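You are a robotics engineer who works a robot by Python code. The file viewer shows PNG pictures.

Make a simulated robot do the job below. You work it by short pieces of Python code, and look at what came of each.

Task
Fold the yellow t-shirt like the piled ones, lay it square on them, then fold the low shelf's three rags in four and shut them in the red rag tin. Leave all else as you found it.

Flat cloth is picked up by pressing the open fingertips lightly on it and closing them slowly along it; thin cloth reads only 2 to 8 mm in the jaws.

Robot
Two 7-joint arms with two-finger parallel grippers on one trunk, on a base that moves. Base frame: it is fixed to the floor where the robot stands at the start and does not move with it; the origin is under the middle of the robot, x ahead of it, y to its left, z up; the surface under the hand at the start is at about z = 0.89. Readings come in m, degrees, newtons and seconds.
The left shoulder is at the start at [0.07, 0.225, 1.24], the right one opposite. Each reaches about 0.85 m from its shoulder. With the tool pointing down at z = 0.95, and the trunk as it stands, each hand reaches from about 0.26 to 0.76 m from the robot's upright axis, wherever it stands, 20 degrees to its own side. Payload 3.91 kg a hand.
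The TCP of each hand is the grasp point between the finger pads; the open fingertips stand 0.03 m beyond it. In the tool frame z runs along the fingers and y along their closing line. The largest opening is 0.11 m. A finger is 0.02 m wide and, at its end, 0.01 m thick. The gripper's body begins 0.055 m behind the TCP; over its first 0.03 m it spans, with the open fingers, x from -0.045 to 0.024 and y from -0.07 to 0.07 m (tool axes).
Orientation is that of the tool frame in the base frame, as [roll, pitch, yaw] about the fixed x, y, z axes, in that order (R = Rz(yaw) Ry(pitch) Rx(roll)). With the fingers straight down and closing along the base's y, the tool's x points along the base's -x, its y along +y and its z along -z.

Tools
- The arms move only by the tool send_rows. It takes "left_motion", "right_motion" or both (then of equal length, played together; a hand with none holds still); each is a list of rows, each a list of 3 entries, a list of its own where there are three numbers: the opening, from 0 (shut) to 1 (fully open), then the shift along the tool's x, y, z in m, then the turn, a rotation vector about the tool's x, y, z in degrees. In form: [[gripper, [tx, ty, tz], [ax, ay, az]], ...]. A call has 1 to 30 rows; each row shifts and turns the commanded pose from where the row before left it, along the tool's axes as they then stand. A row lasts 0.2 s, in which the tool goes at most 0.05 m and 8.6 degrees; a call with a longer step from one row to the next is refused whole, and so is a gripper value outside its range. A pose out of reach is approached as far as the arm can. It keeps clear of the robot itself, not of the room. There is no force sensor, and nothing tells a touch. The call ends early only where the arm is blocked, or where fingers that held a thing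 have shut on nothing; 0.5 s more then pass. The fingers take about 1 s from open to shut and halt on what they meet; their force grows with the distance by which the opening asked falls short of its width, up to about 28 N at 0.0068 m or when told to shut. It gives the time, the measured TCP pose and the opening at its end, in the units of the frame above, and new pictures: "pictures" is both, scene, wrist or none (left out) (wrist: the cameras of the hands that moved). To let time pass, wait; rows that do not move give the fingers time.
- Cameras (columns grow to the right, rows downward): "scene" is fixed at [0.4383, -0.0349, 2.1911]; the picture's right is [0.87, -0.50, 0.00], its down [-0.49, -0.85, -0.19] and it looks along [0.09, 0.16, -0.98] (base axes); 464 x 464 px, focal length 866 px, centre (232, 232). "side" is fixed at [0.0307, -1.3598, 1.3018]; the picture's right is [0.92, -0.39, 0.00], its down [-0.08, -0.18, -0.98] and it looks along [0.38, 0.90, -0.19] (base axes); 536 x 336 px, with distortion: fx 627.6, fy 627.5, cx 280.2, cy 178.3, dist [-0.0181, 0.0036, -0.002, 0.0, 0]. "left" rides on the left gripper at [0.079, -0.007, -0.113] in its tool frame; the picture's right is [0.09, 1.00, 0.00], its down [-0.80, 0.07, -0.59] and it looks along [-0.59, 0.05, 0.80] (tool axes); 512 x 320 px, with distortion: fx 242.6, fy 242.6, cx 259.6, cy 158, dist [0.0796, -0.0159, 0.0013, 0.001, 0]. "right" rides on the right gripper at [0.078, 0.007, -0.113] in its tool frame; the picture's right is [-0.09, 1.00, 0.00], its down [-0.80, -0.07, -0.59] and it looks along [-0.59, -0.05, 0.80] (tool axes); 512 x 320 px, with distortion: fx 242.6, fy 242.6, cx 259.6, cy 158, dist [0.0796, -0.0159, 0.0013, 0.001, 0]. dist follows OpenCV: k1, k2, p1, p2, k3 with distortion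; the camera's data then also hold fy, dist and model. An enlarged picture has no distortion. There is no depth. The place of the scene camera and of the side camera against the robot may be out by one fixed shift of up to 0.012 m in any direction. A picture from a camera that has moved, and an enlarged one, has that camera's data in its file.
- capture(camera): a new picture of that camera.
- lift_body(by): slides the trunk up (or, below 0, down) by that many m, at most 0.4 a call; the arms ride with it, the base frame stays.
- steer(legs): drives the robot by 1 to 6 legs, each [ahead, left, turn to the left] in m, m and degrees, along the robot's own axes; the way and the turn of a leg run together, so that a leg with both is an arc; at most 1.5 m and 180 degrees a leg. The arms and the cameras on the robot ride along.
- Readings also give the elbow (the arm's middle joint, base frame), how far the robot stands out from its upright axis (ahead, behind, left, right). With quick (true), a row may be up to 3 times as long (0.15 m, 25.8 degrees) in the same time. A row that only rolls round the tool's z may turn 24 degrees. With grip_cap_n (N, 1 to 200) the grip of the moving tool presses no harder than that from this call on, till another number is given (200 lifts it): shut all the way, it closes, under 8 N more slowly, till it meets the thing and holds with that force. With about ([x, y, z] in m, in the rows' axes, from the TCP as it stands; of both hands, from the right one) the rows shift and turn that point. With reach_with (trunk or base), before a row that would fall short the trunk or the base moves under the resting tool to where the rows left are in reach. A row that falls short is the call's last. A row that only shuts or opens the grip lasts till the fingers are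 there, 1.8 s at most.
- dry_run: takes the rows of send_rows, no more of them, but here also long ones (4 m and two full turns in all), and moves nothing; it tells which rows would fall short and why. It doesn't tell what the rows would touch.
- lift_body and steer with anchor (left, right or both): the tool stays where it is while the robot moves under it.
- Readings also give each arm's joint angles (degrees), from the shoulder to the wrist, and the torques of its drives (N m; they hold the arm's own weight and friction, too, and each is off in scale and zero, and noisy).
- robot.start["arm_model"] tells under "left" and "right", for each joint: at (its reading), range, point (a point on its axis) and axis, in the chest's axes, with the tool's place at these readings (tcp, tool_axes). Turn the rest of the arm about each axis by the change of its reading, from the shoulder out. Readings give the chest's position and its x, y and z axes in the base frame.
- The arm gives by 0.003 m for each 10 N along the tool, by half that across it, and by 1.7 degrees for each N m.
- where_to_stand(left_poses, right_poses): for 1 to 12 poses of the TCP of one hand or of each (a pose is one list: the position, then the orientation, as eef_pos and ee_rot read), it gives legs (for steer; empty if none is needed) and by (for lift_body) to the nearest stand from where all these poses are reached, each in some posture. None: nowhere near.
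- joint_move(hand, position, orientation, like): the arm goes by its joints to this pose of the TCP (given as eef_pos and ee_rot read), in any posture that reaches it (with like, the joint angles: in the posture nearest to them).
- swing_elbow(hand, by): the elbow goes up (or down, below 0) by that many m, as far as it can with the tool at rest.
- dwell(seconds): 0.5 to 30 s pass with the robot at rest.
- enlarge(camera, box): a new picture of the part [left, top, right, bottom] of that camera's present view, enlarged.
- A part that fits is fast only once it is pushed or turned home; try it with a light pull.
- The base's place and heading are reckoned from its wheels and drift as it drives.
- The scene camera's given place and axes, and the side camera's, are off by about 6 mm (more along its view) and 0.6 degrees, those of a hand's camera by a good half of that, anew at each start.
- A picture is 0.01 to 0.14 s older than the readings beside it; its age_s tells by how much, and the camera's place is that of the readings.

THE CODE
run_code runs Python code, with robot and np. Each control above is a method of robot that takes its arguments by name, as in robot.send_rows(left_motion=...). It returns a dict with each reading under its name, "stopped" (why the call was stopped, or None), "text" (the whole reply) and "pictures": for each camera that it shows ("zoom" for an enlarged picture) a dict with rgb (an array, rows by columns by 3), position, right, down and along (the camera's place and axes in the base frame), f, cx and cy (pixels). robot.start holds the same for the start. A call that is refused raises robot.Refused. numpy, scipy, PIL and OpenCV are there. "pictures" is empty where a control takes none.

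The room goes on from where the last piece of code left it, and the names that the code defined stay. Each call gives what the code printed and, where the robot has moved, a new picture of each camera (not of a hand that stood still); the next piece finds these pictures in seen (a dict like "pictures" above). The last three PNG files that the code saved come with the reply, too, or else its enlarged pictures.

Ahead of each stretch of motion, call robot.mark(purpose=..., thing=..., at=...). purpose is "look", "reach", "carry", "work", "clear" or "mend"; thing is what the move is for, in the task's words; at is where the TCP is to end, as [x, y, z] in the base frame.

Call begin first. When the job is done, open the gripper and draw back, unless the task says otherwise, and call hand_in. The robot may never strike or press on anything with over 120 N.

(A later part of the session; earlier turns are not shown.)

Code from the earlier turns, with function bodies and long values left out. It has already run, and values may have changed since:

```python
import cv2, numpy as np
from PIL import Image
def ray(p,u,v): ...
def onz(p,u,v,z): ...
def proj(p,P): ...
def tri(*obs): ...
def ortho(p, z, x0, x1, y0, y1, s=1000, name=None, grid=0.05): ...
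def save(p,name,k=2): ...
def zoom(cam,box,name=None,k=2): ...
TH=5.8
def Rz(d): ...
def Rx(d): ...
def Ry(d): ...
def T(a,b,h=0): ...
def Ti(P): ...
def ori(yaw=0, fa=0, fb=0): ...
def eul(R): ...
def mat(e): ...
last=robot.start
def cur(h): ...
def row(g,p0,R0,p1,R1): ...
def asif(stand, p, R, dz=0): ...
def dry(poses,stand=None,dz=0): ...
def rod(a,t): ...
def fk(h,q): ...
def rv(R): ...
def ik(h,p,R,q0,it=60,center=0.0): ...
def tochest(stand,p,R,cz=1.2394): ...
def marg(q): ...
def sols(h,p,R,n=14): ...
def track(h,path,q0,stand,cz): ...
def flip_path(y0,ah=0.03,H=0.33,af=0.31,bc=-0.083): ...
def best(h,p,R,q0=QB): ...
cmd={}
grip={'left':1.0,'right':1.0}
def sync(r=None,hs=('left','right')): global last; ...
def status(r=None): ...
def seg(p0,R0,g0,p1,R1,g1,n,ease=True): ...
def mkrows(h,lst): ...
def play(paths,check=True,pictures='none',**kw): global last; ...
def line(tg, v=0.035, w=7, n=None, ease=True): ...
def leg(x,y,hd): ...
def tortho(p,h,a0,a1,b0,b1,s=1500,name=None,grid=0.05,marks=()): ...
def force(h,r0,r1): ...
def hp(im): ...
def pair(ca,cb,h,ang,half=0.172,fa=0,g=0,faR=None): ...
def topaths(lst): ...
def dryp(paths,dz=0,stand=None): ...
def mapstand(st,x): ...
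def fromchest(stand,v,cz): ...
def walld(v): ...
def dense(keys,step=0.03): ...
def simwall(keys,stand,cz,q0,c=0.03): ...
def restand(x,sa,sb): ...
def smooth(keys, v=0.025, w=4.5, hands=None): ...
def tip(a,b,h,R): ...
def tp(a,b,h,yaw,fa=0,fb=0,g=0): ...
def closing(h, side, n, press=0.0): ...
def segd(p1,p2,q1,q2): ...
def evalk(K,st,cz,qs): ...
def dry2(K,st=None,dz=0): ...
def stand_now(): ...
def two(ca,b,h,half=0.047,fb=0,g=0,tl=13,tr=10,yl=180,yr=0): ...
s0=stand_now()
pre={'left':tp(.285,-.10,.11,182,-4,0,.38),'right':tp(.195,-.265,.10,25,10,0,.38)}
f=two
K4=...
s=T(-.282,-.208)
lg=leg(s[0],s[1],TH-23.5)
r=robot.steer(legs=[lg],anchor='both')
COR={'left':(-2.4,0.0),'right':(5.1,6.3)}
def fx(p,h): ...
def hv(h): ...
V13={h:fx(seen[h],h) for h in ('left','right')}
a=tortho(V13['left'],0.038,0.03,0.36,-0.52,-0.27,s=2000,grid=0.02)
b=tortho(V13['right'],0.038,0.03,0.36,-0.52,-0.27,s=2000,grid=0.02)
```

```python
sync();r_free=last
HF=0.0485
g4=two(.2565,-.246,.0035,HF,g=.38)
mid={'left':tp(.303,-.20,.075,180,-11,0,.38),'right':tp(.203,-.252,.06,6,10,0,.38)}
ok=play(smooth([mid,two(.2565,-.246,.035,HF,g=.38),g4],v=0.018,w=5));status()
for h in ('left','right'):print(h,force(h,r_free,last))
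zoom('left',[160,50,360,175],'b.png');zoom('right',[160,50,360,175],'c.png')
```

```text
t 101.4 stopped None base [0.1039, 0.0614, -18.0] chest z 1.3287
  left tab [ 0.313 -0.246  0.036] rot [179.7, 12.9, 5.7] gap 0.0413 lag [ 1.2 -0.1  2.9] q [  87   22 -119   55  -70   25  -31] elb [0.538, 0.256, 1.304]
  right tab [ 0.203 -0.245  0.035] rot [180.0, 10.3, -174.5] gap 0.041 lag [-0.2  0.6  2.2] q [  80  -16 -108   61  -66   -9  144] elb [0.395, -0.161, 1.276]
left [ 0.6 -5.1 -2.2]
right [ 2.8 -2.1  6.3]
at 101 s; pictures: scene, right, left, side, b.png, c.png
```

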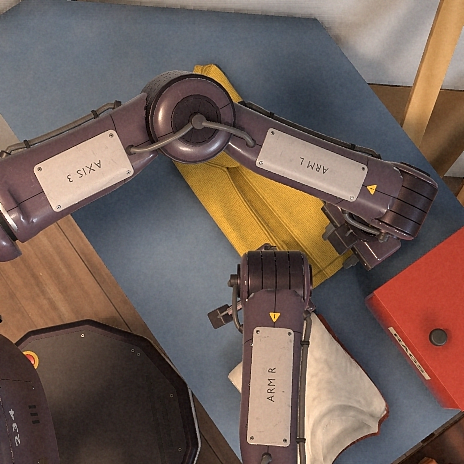

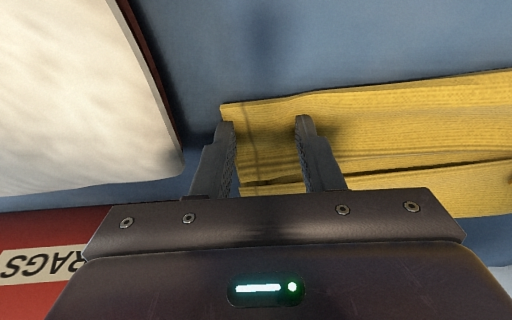

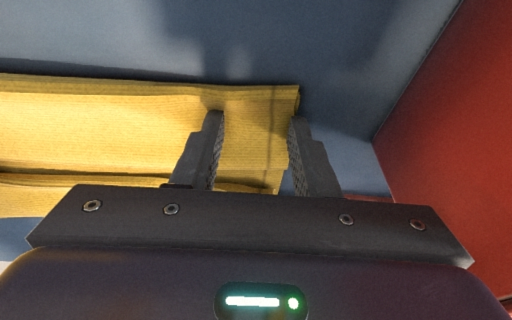

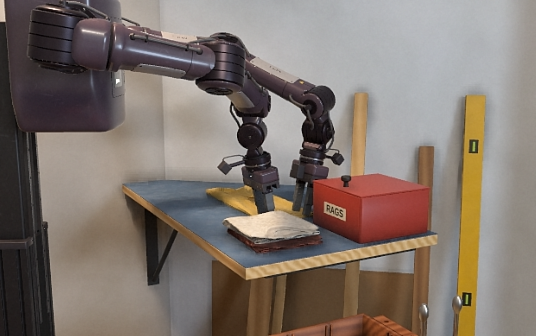

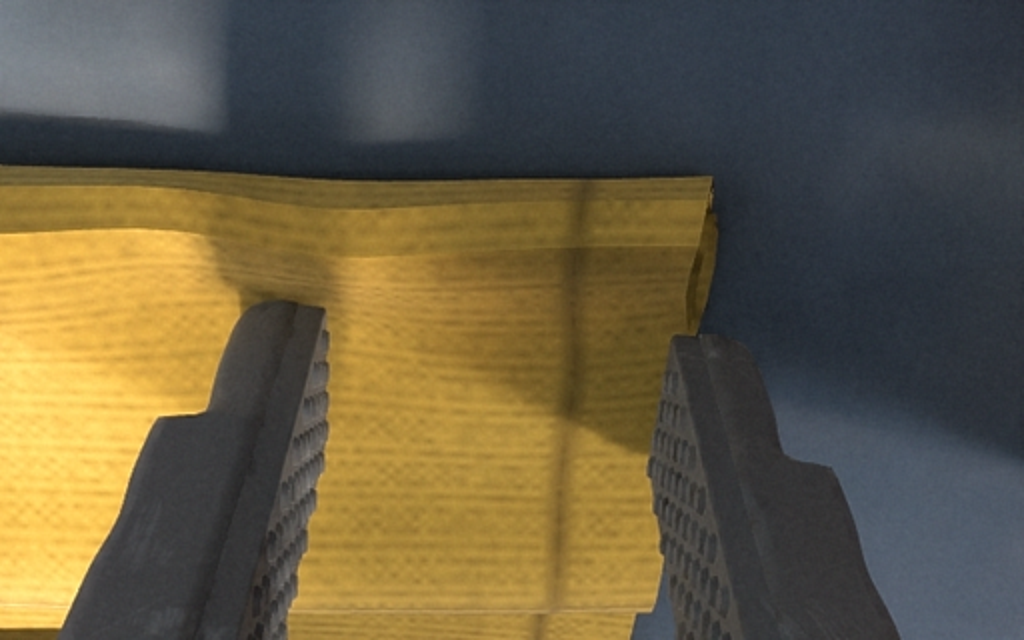

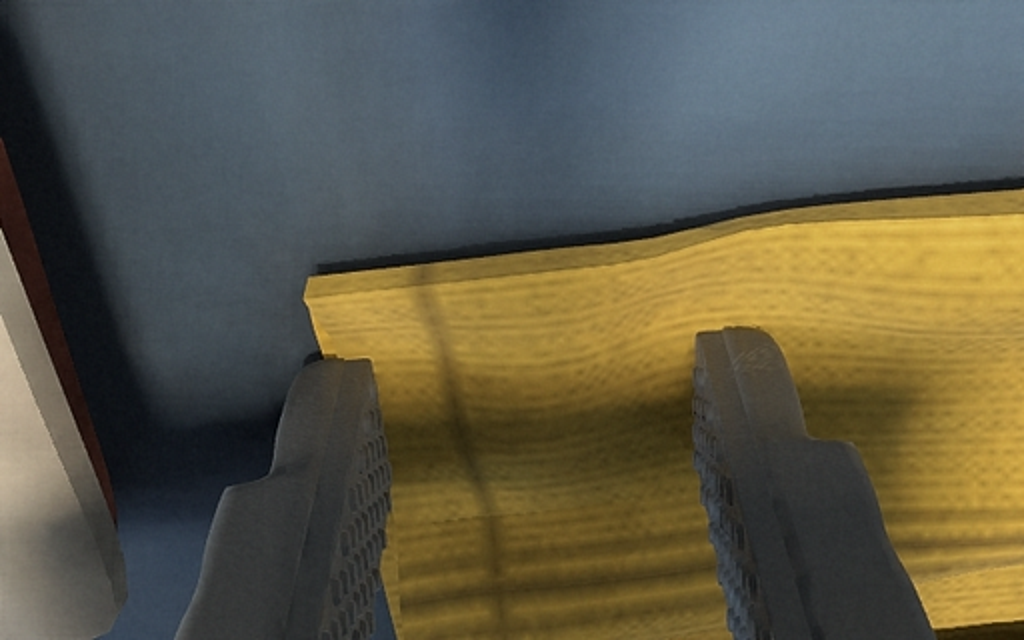

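```python
sg={h:np.sign(cmd[h][1][:,1]@Rz(TH)[:,1]) for h in cmd}
P={h:closing(h,sg[h]*0.8,6,0.0003) for h in cmd}
ok=play(P,check=False);status()
zoom('left',[160,50,360,175],'b.png');zoom('right',[160,50,360,175],'c.png')
```

```text
t 108.3 stopped None base [0.1039, 0.0614, -18.0] chest z 1.3279
  left tab [ 0.312 -0.233  0.036] rot [179.9, 13.0, 6.0] gap 0.0074 lag [ 1.  -1.9  3.4] q [  87   24 -118   58  -70   24  -31] elb [0.538, 0.269, 1.306]
  right tab [ 0.203 -0.231  0.035] rot [-180.0, 10.2, -174.3] gap 0.0066 lag [ 0.4 -0.3  2.5] q [  79  -19 -107   58  -67  -10  143] elb [0.393, -0.148, 1.27]
at 108 s; pictures: scene, right, left, side, b.png, c.png
```

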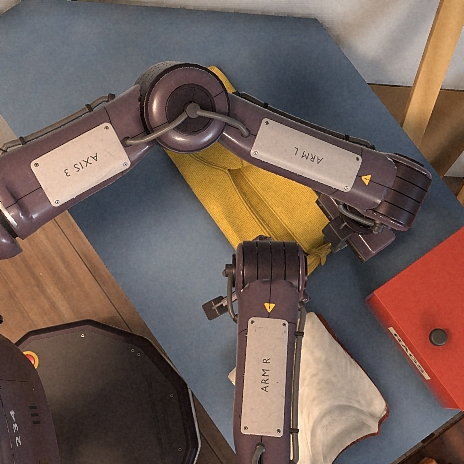

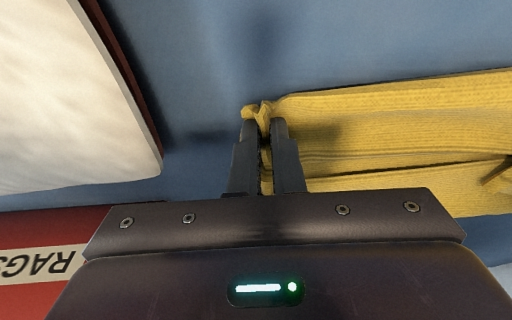

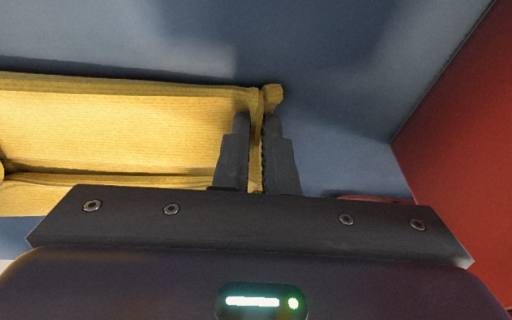

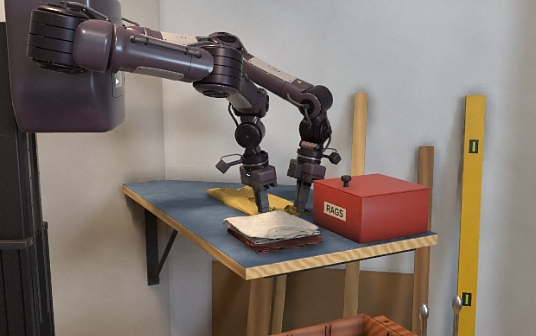

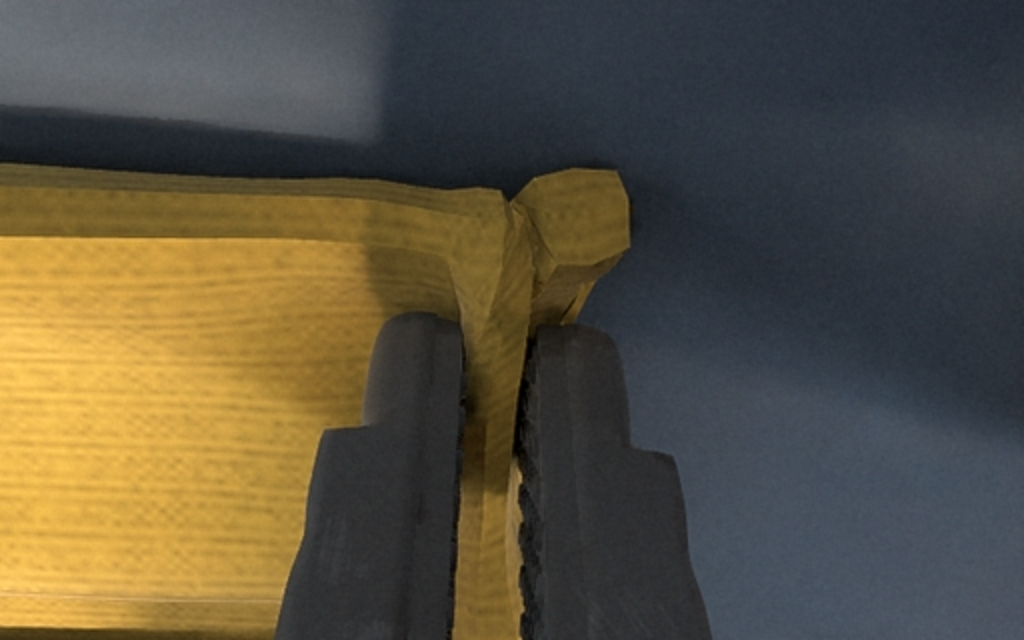

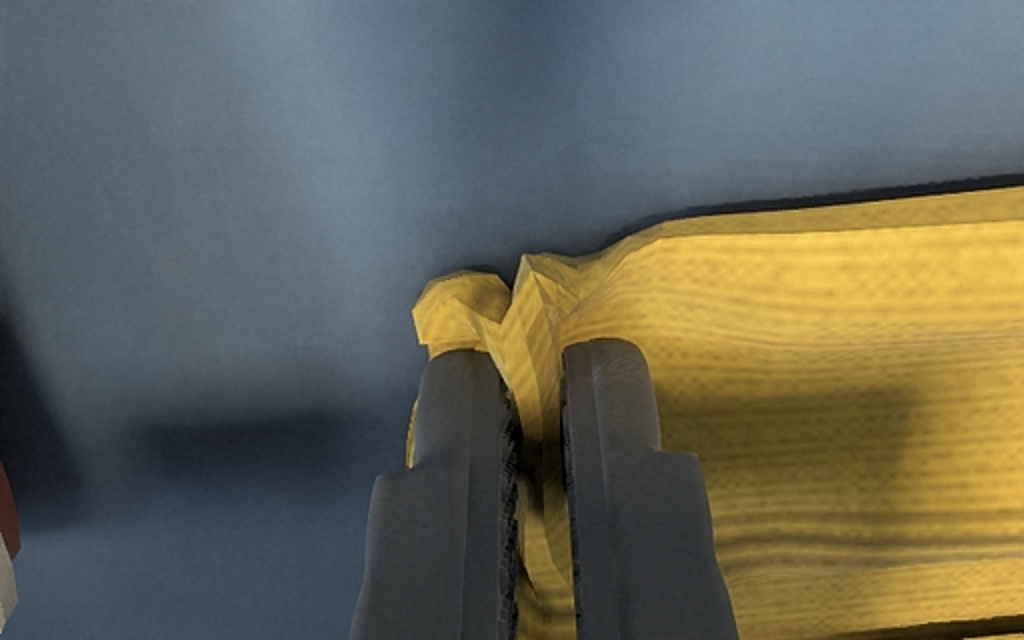

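```python
F=lambda a,b,h,fb=0,g=0:two(a,b,h,HF,fb=fb,g=g)
K=[F(.245,-.233,.03),F(.20,-.235,.075),F(.15,-.245,.125),F(.127,-.272,.165),F(.130,-.31,.178)]
robot.mark(purpose='carry',thing='yellow t-shirt: hem half onto the pile',at=[float(x) for x in F(.137,-.432,.05)['left'][0]])
ok=play(smooth(K,v=0.016,w=5));status()
zoom('side',[170,110,340,250],'c.png')
```

```text
t 113.1 stopped None base [0.1039, 0.0614, -18.0] chest z 1.3285
  left tab [ 0.186 -0.313  0.207] rot [-180.0, 13.1, 6.0] gap 0.0062 lag [ 1.  -2.5 -0.5] q [ 114   25 -117   95  -71   33    2] elb [0.519, 0.279, 1.432]
  right tab [ 0.076 -0.312  0.206] rot [179.8, 10.0, -174.2] gap 0.0062 lag [-0.3 -2.2 -1. ] q [107   8 -99 113 -76   3 172] elb [0.366, -0.284, 1.414]
at 113 s; pictures: scene, right, left, side, c.png
```

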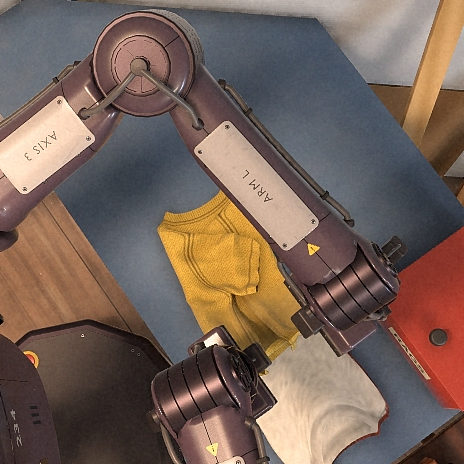

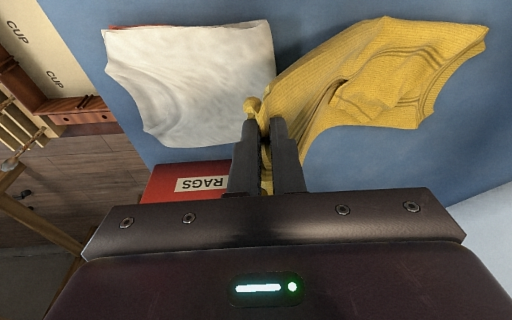

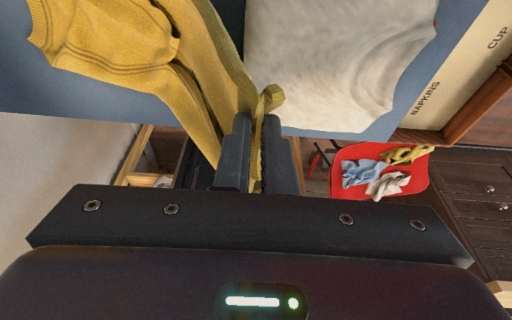

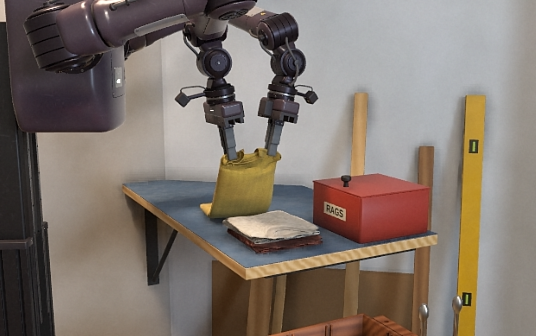

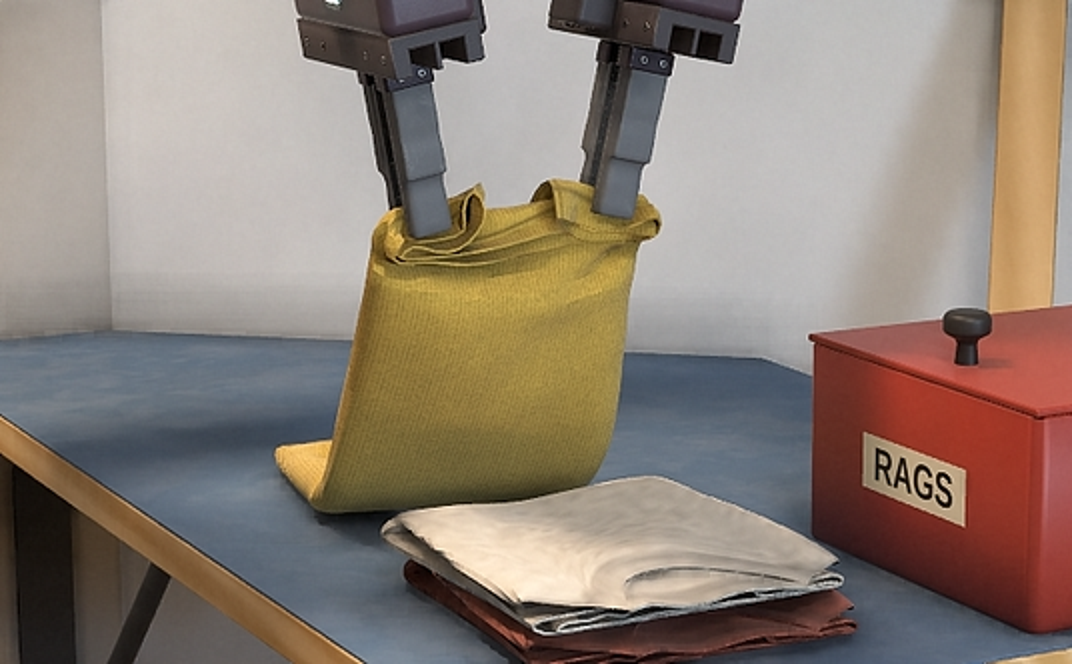

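```python
V14={h:fx(seen[h],h) for h in ('left','right')}
a=tortho(V14['right'],0.035,0.0,0.30,-0.55,0.0,s=1800,name='a.png')
sync()
F=lambda a,b,h,fb=0,g=0,yr=0:two(a,b,h,HF,fb=fb,g=g,yr=yr)
K=[F(.135,-.375,.162,yr=2),F(.137,-.425,.115,fb=3,yr=2),F(.137,-.437,.047,fb=6,yr=2)]
ok=play(smooth(K,v=0.014,w=5));status()
zoom('side',[170,130,340,270],'c.png')
```

```text
t 117.0 stopped None base [0.1039, 0.0614, -18.0] chest z 1.3295
  left tab [ 0.193 -0.443  0.077] rot [-174.3, 12.8, 5.6] gap 0.0062 lag [ 0.5 -2.3  1.4] q [  94  -12 -130   48  -67   41   -5] elb [0.491, 0.091, 1.336]
  right tab [ 0.083 -0.442  0.078] rot [174.4, 10.2, -172.4] gap 0.0062 lag [-0.5 -1.7  1.6] q [  95   31 -116  111  -56   -9  141] elb [0.31, -0.388, 1.344]
at 117 s; pictures: scene, right, left, side, a.png, c.png
```

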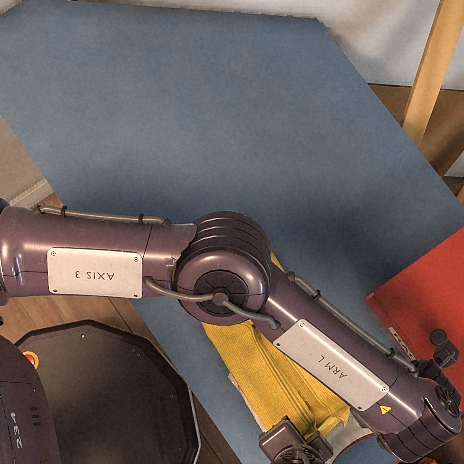

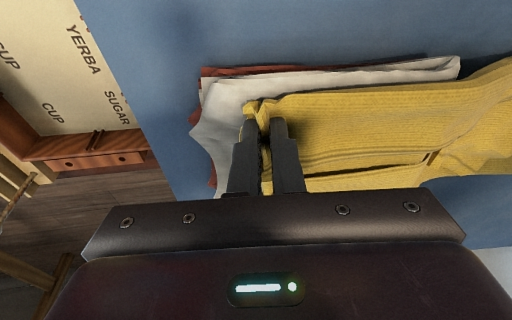

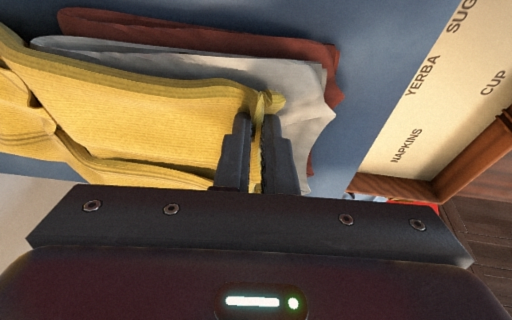

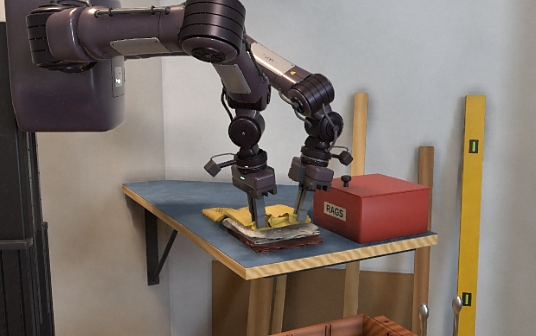

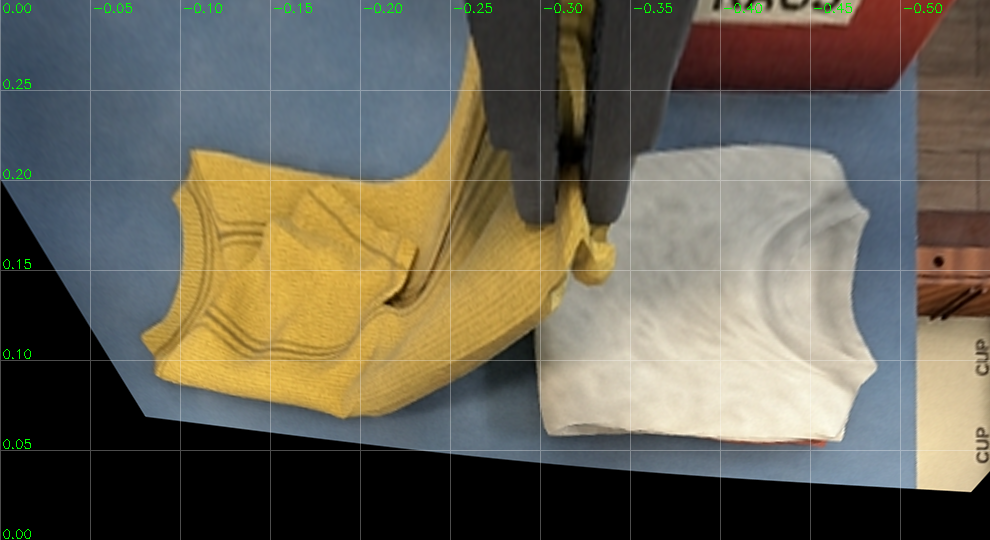

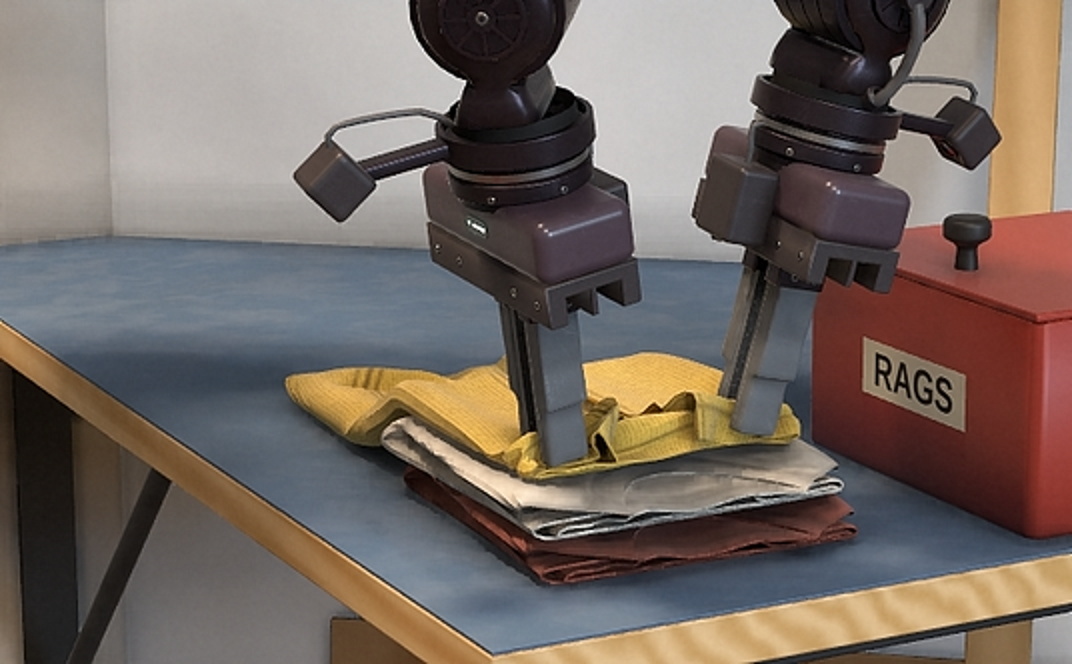

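```python
robot.mark(purpose='clear',thing='yellow t-shirt',at=[float(x) for x in F(.137,-.39,.14)['left'][0]])
K=[F(.137,-.446,.047,fb=4,g=.22,yr=2),F(.137,-.456,.049,fb=1,g=.42,yr=2),F(.137,-.456,.085,g=.45,yr=2),F(.139,-.40,.125,g=.42,yr=3),F(.14,-.33,.13,g=.4,yr=6)]
P={h:seg(*cmd[h],0,*K[0][h],2,False)+seg(*K[0][h],*K[1][h],2,False)+seg(*K[1][h],*K[2][h],3,False)+seg(*K[2][h],*K[3][h],3,False)+seg(*K[3][h],*K[4][h],4,True) for h in cmd}
ok=play(P);status()
zoom('side',[170,160,340,270],'c.png')
```

```text
t 120.3 stopped None base [0.1039, 0.0614, -18.0] chest z 1.3296
  left tab [ 0.196 -0.33   0.159] rot [179.9, 12.9, 5.7] gap 0.0456 lag [ 0.8  0.6 -0.1] q [ 107   21 -119   88  -68   29    0] elb [0.529, 0.254, 1.405]
  right tab [ 0.086 -0.33   0.16 ] rot [-179.0, 10.1, -168.3] gap 0.0449 lag [0.  0.5 0.1] q [ 103    9 -105  111  -71   -3  162] elb [0.369, -0.291, 1.393]
at 120 s; pictures: scene, right, left, side, c.png
```

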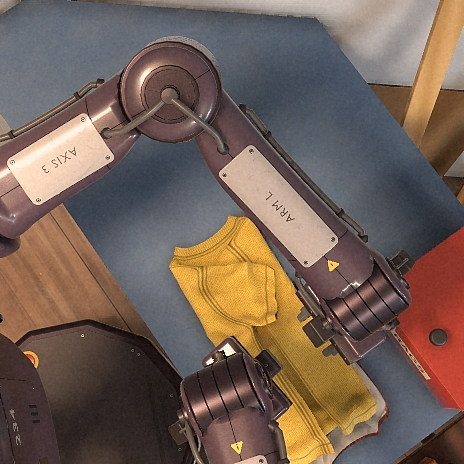

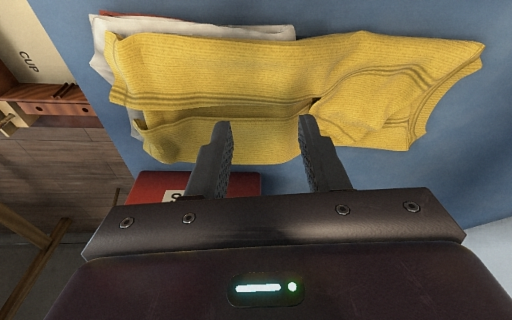

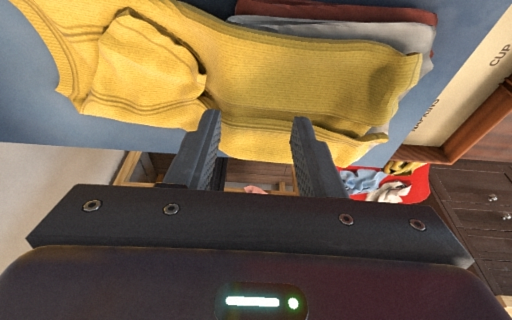

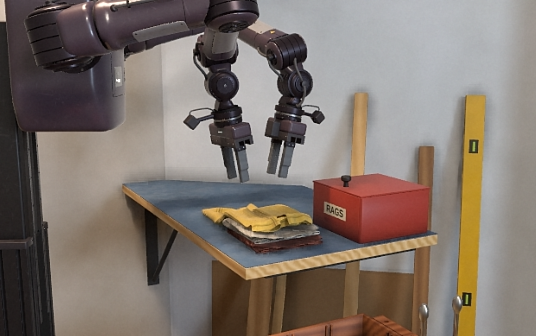

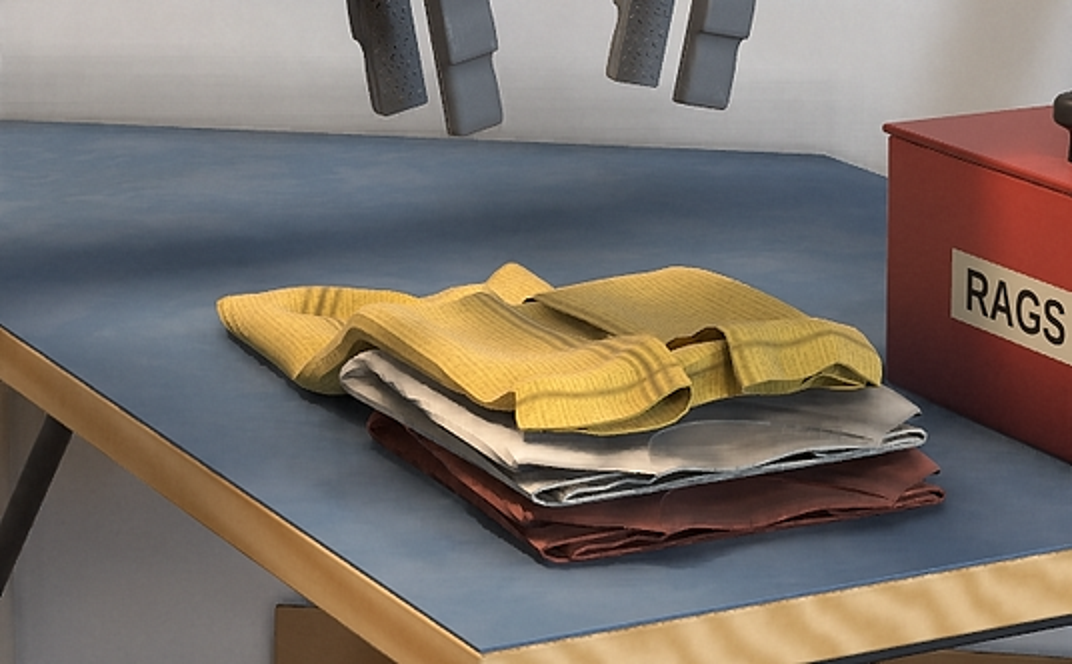

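```python
V15={h:fx(seen[h],h) for h in ('left','right')}
a=tortho(V15['right'],0.045,0.02,0.26,-0.52,-0.25,s=2000,grid=0.02);b=tortho(V15['left'],0.045,0.02,0.26,-0.52,-0.25,s=2000,grid=0.02)
Image.fromarray(np.hstack([a,b])).save('a.png')
zz=zoom('scene',[150,190,410,464])
a=tortho(V15['right'],0.008,0.02,0.26,-0.3,-0.06,s=2000,grid=0.02);b=tortho(zz,0.008,0.02,0.26,-0.3,-0.06,s=2000,grid=0.02)
Image.fromarray(np.hstack([a,b])).save('b.png')
zoom('scene',[160,205,290,335],'c.png')
```

```text
at 120 s; pictures: a.png, b.png, c.png
```

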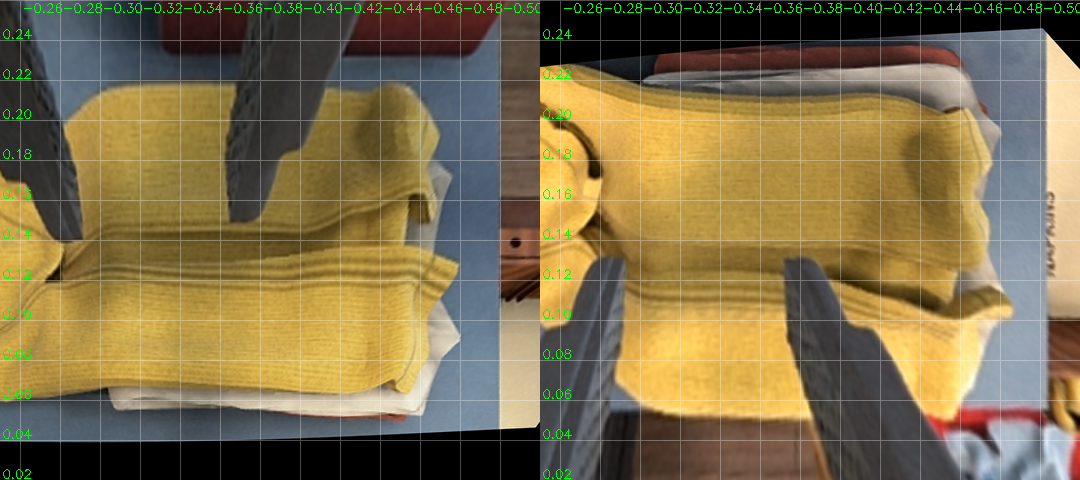

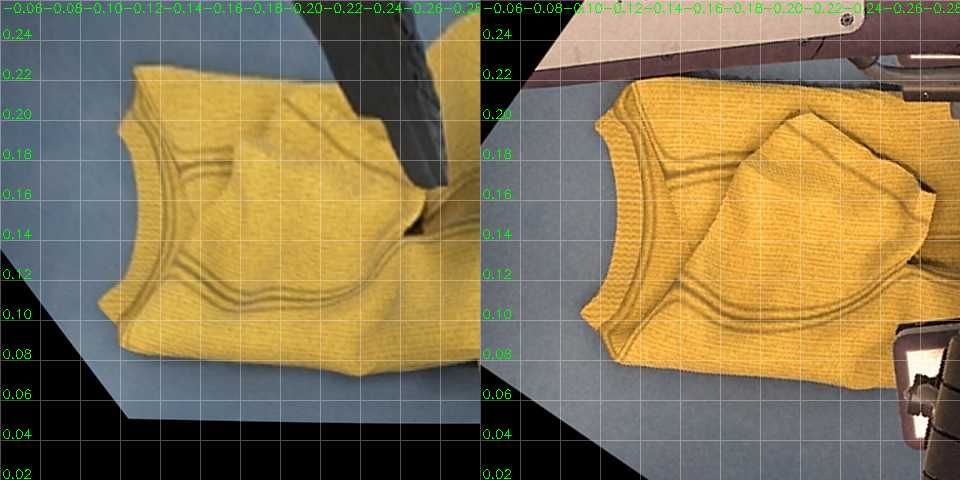

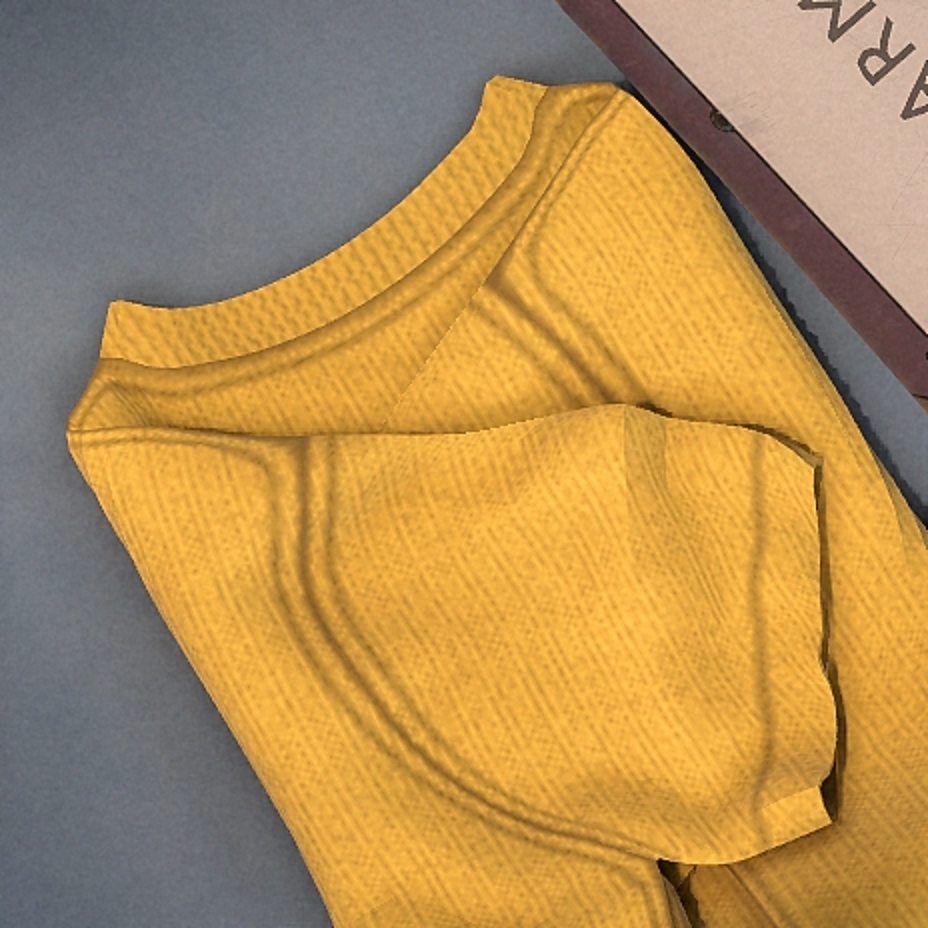

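```python
sync();s0=stand_now();print(s0)
HF=0.054
def two2(ca,b,h,fb=0,g=0,skew=0,tl=10,tr=7,yl=180,yr=0):
    return {'left':tp(ca+HF,b-skew,h,yl,-tl,fb,g),'right':tp(ca-HF,b+skew,h,yr,tr,fb,g)}
G5=two2(.155,-.133,.002,fb=-5,g=.4,skew=.005)
for hd in (-4,-8,-12):
  for yr in (0,8):
    K=[two2(.155,-.16,.08,fb=-5,yr=yr),two2(.155,-.133,.002,fb=-5,skew=.005,yr=yr),two2(.15,-.15,.07,yr=yr),two2(.145,-.18,.14,yr=yr),two2(.14,-.22,.175,yr=yr)]
    print(hd,yr,dry2(K,(s0[0],s0[1],hd)))
for hd in (-28,-32,-36):
    K=[two2(.138,-.37,.185,fb=5),two2(.138,-.42,.15,fb=12),two2(.138,-.445,.07,fb=25),two2(.138,-.47,.08,fb=20),two2(.138,-.47,.13,fb=10)]
    print(hd,dry2(K,(s0[0],s0[1],hd)))
```

```text
(np.float64(-0.2789009820389037), np.float64(-0.21149801941799629), -23.8)
-4 0 right hand would fall short: row 1, 2, 3, 4, 5 (row 1: joint 5, 7 at its end; short by 0.03 m and 13.0 degrees; another posture of the arm reaches the last pose)
-4 8 right hand would fall short: row 1, 3, 4, 5 (row 1: joint 5, 7 at its end; short by 0.011 m and 4.0 degrees; another posture of the arm reaches the last pose)
-8 0 right hand would fall short: row 1, 2, 3, 4, 5 (row 1: joint 5, 7 at its end; short by 0.032 m and 9.0 degrees; another posture of the arm reaches the last pose)
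-8 8 right hand would fall short: row 4, 5 (row 4: joint 5, 7 at its end; short by 0.048 m and 0.0 degrees; another posture of the arm reaches the last pose)
-12 0 right hand would fall short: row 1, 2, 3, 4, 5 (row 1: joint 5, 7 at its end; short by 0.031 m and 6.0 degrees; another posture of the arm reaches the last pose)
-12 8 right hand would fall short: row 2, 5 (row 2: the arm would meet the robot's body; short by 0.032 m and 0.0 degrees; another posture of the arm reaches the last pose)
-28 left hand would fall short: row 3, 4, 5 (row 3: joint 3 at its end; short by 0.048 m and 7.0 degrees; the last pose is in reach with the trunk moved by -0.05 m)
-32 left hand would fall short: row 3, 4 (row 3: joint 3, 5 at its end; short by 0.029 m and 4.0 degrees; another posture of the arm reaches the last pose)
-36 left hand would fall short: row 3, 4 (row 3: joint 3, 5 at its end; short by 0.012 m and 2.0 degrees; another posture of the arm reaches the last pose)
at 120 s; pictures: scene, side
```

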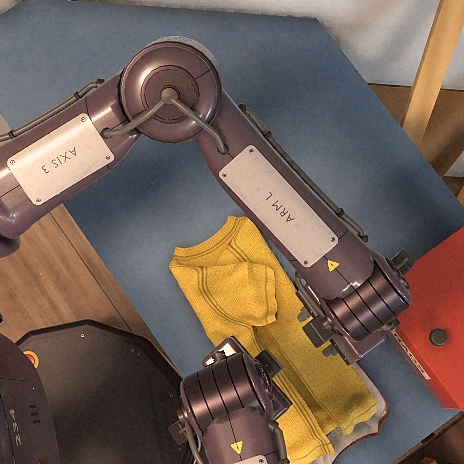

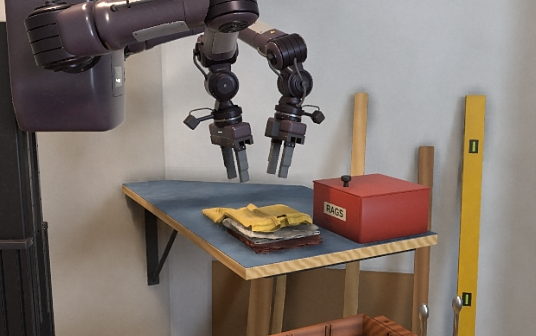

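```python
for st in [(-.30,-.07,-24),(-.31,-.06,-26),(-.32,-.07,-24)]:
    K=[two2(.155,-.16,.08,fb=-5,yr=3),two2(.155,-.133,.002,fb=-5,skew=.005,yr=3),two2(.152,-.145,.07,yr=3),two2(.147,-.165,.13,yr=3),two2(.142,-.19,.165,yr=3)]
    print(st,dry2(K,st))
for st in [(-.28,-.21,-30),(-.28,-.21,-34)]:
  for fb in (12,18):
    K=[two2(.138,-.39,.175,fb=3,yr=3),two2(.138,-.425,.14,fb=8,yr=3),two2(.138,-.445,.07,fb=fb,yr=3),two2(.138,-.47,.075,fb=fb-6,yr=3),two2(.138,-.47,.13,fb=4,yr=3)]
    print(st,fb,dry2(K,st))
```

```text
(-0.3, -0.07, -24) every row is in reach
(-0.31, -0.06, -26) every row is in reach
(-0.32, -0.07, -24) every row is in reach
(-0.28, -0.21, -30) 12 every row is in reach
(-0.28, -0.21, -30) 18 left hand would fall short: row 3 (row 3: joint 3 at its end; short by 0.007 m and 1.0 degrees; another posture of the arm reaches the last pose)
(-0.28, -0.21, -34) 12 every row is in reach
(-0.28, -0.21, -34) 18 every row is in reach
at 120 s; pictures: scene, side
```

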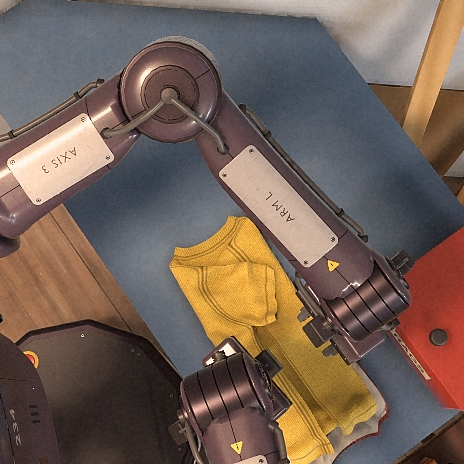

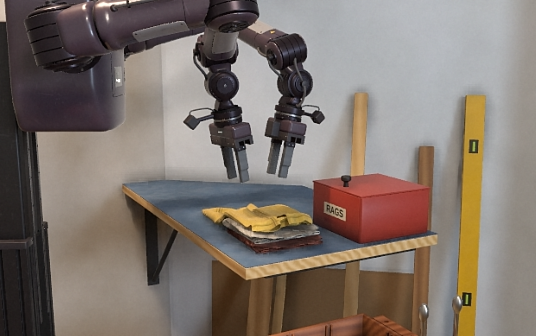

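```python
robot.mark(purpose='reach',thing='yellow t-shirt: shoulders',at=[float(x) for x in G5['left'][0]])
s=T(-.285,-.075);lg=leg(s[0],s[1],last['robot x, y, heading'][2]);print(lg)
r=robot.steer(legs=[lg]);sync(r);status()
V16={h:hv(h) for h in ('left','right')}
a=tortho(V16['right'],0.010,0.02,0.26,-0.3,-0.06,s=2000,grid=0.02);b=tortho(V16['left'],0.010,0.02,0.26,-0.3,-0.06,s=2000,grid=0.02)
Image.fromarray(np.hstack([a,b])).save('b.png')
zoom('side',[170,160,340,270],'c.png')
```

```text
[-0.06066348914544445, 0.12242895249827966, 0.0]
t 122.2 stopped None base [0.082, 0.1974, -18.2] chest z 1.3296
  left tab [ 0.19  -0.191  0.159] rot [179.9, 12.9, 5.7] gap 0.0456 lag [0. 0. 0.] q [ 107   21 -119   88  -68   29    0] elb [0.509, 0.391, 1.405]
  right tab [ 0.08  -0.191  0.16 ] rot [-179.0, 10.1, -168.3] gap 0.0449 lag [0. 0. 0.] q [ 103    9 -105  111  -71   -3  162] elb [0.348, -0.155, 1.393]
at 122 s; pictures: scene, right, left, side, b.png, c.png
```

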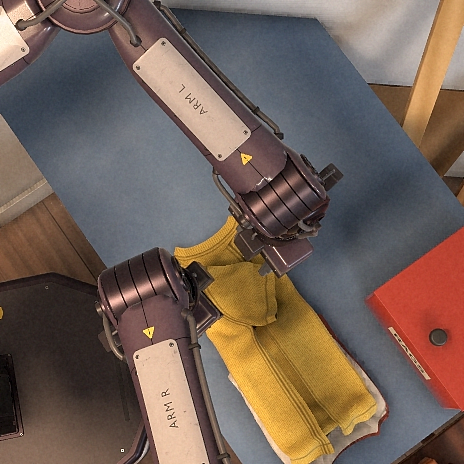

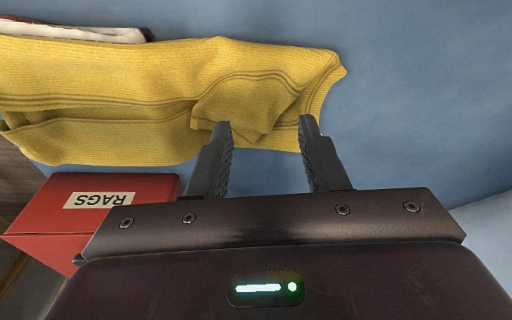

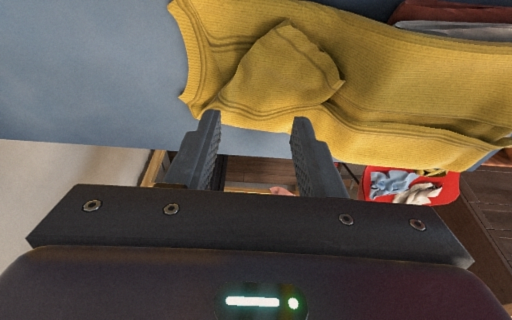

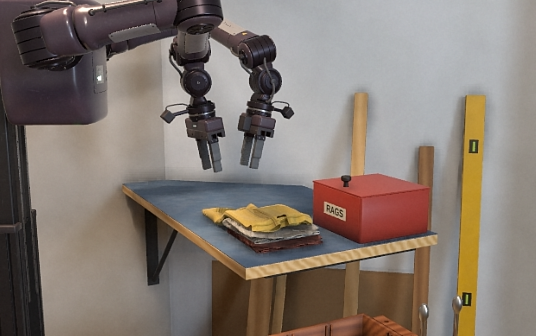

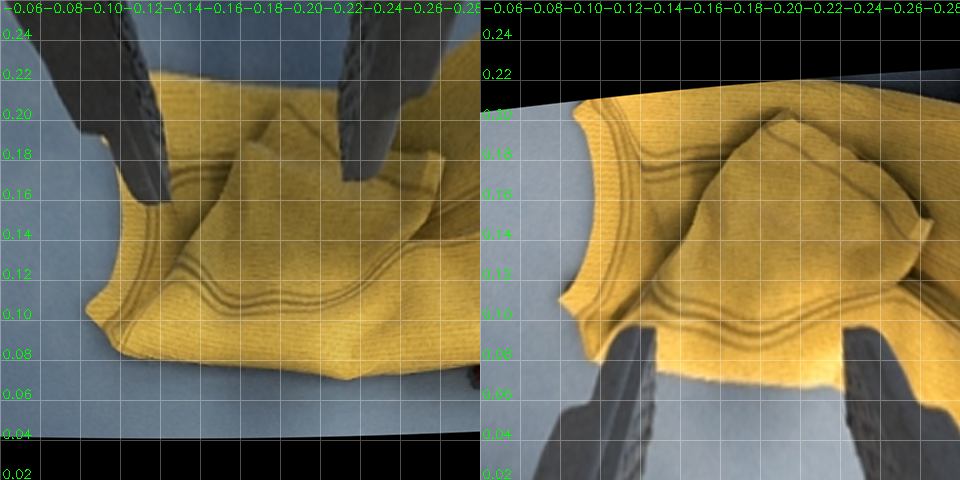

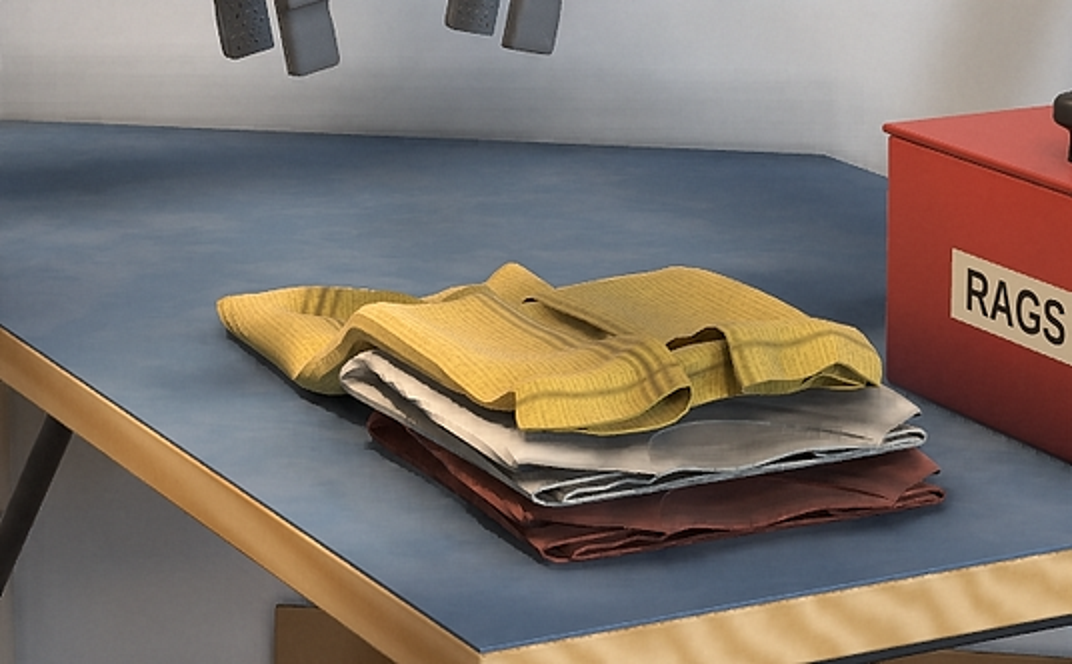

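```python
HF=0.0515
G5=two2(.1545,-.1265,.0015,fb=-4,g=.4,skew=.0035,yr=3)
up=two2(.153,-.128,.05,fb=-4,g=.4,skew=.0035,yr=3)
ok=play(smooth([up,G5],v=0.016,w=5));status()
zoom('left',[160,50,360,175],'b.png');zoom('right',[160,50,360,175],'c.png')
```

```text
t 125.9 stopped None base [0.082, 0.1972, -18.2] chest z 1.3296
  left tab [ 0.211 -0.13   0.033] rot [175.8, 9.9, 5.6] gap 0.0445 lag [-0.  -2.1  2.3] q [  95   30 -126   88  -53   16   -6] elb [0.515, 0.436, 1.342]
  right tab [ 0.1   -0.124  0.033] rot [-175.3, 6.8, -171.1] gap 0.0441 lag [ 0.9 -2.8  2.2] q [  85  -11 -113   84  -70  -11  159] elb [0.377, -0.054, 1.296]
at 126 s; pictures: scene, right, left, side, b.png, c.png
```

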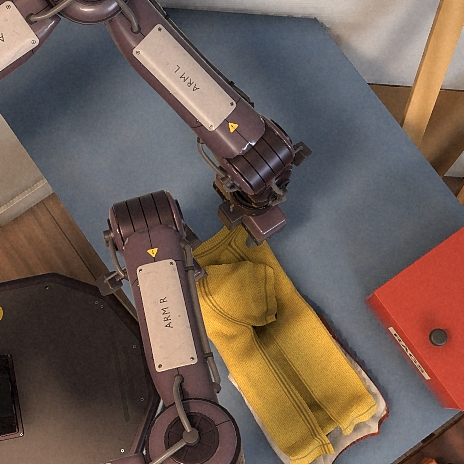

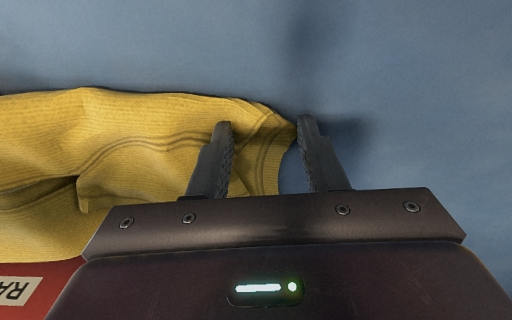

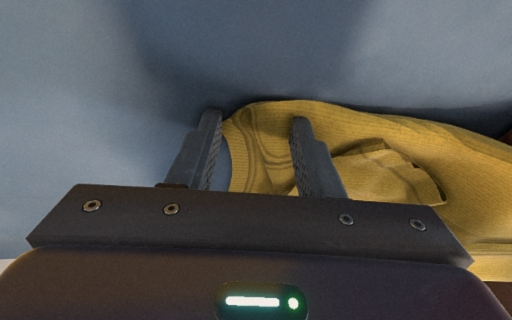

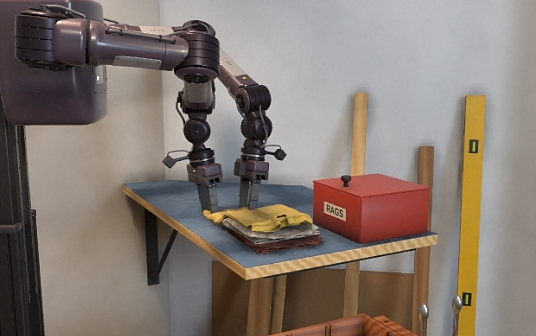

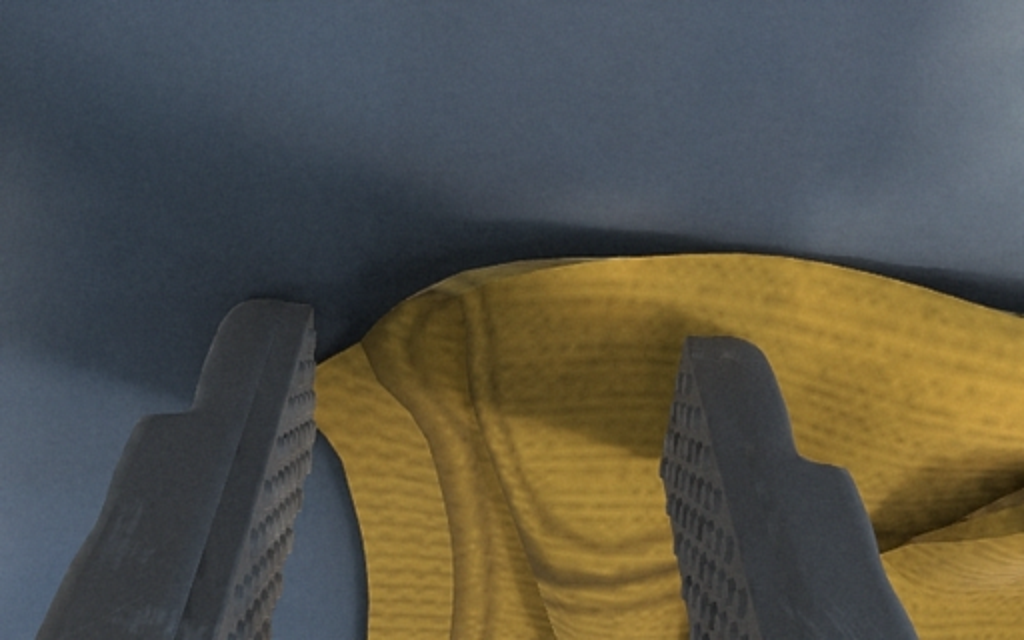

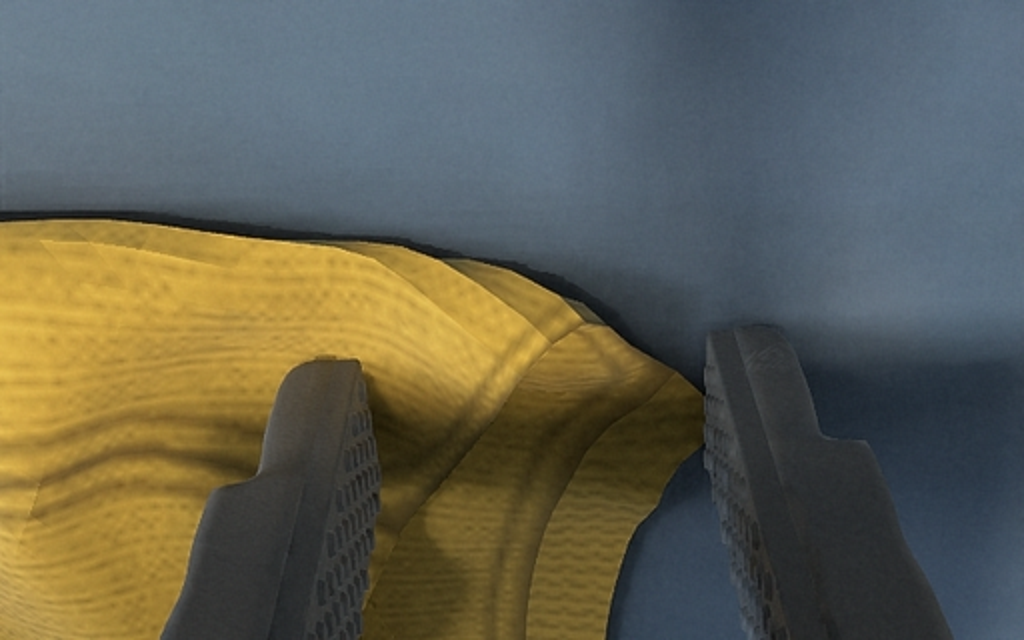

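```python
def closing(h,dirv,frac,n,press=0.0):
    # dirv: horizontal direction toward the finger that stays put
    p,R=cmd[h];g0=grip[h];gs=list(np.linspace(g0,0.05,n+1)[1:])+[0]
    y=R[:,1].copy();y[2]=0;y/=np.linalg.norm(y);y*=np.sign(y@dirv)
    return [(p+y*frac*(g0-max(g,.05))*0.055-np.array([0,0,press]),R,g) for g in gs]
BV=Rz(TH)[:,1];AV=Rz(TH)[:,0]
P={h:closing(h,-BV,1.0,6,0.0005) for h in cmd}
ok=play(P,check=False);status()
zoom('left',[160,50,360,175],'b.png');zoom('right',[160,50,360,175],'c.png')
```

```text
t 132.4 stopped None base [0.082, 0.1972, -18.2] chest z 1.3296
  left tab [ 0.211 -0.147  0.034] rot [175.8, 9.9, 5.6] gap 0.0074 lag [-0.1 -0.2  3.5] q [  94   27 -125   86  -54   16   -6] elb [0.517, 0.42, 1.339]
  right tab [ 0.101 -0.141  0.034] rot [-175.3, 7.0, -171.1] gap 0.007 lag [ 0.6 -0.3  3.2] q [  85   -8 -113   86  -69  -12  158] elb [0.376, -0.07, 1.298]
at 132 s; pictures: scene, right, left, side, b.png, c.png
```

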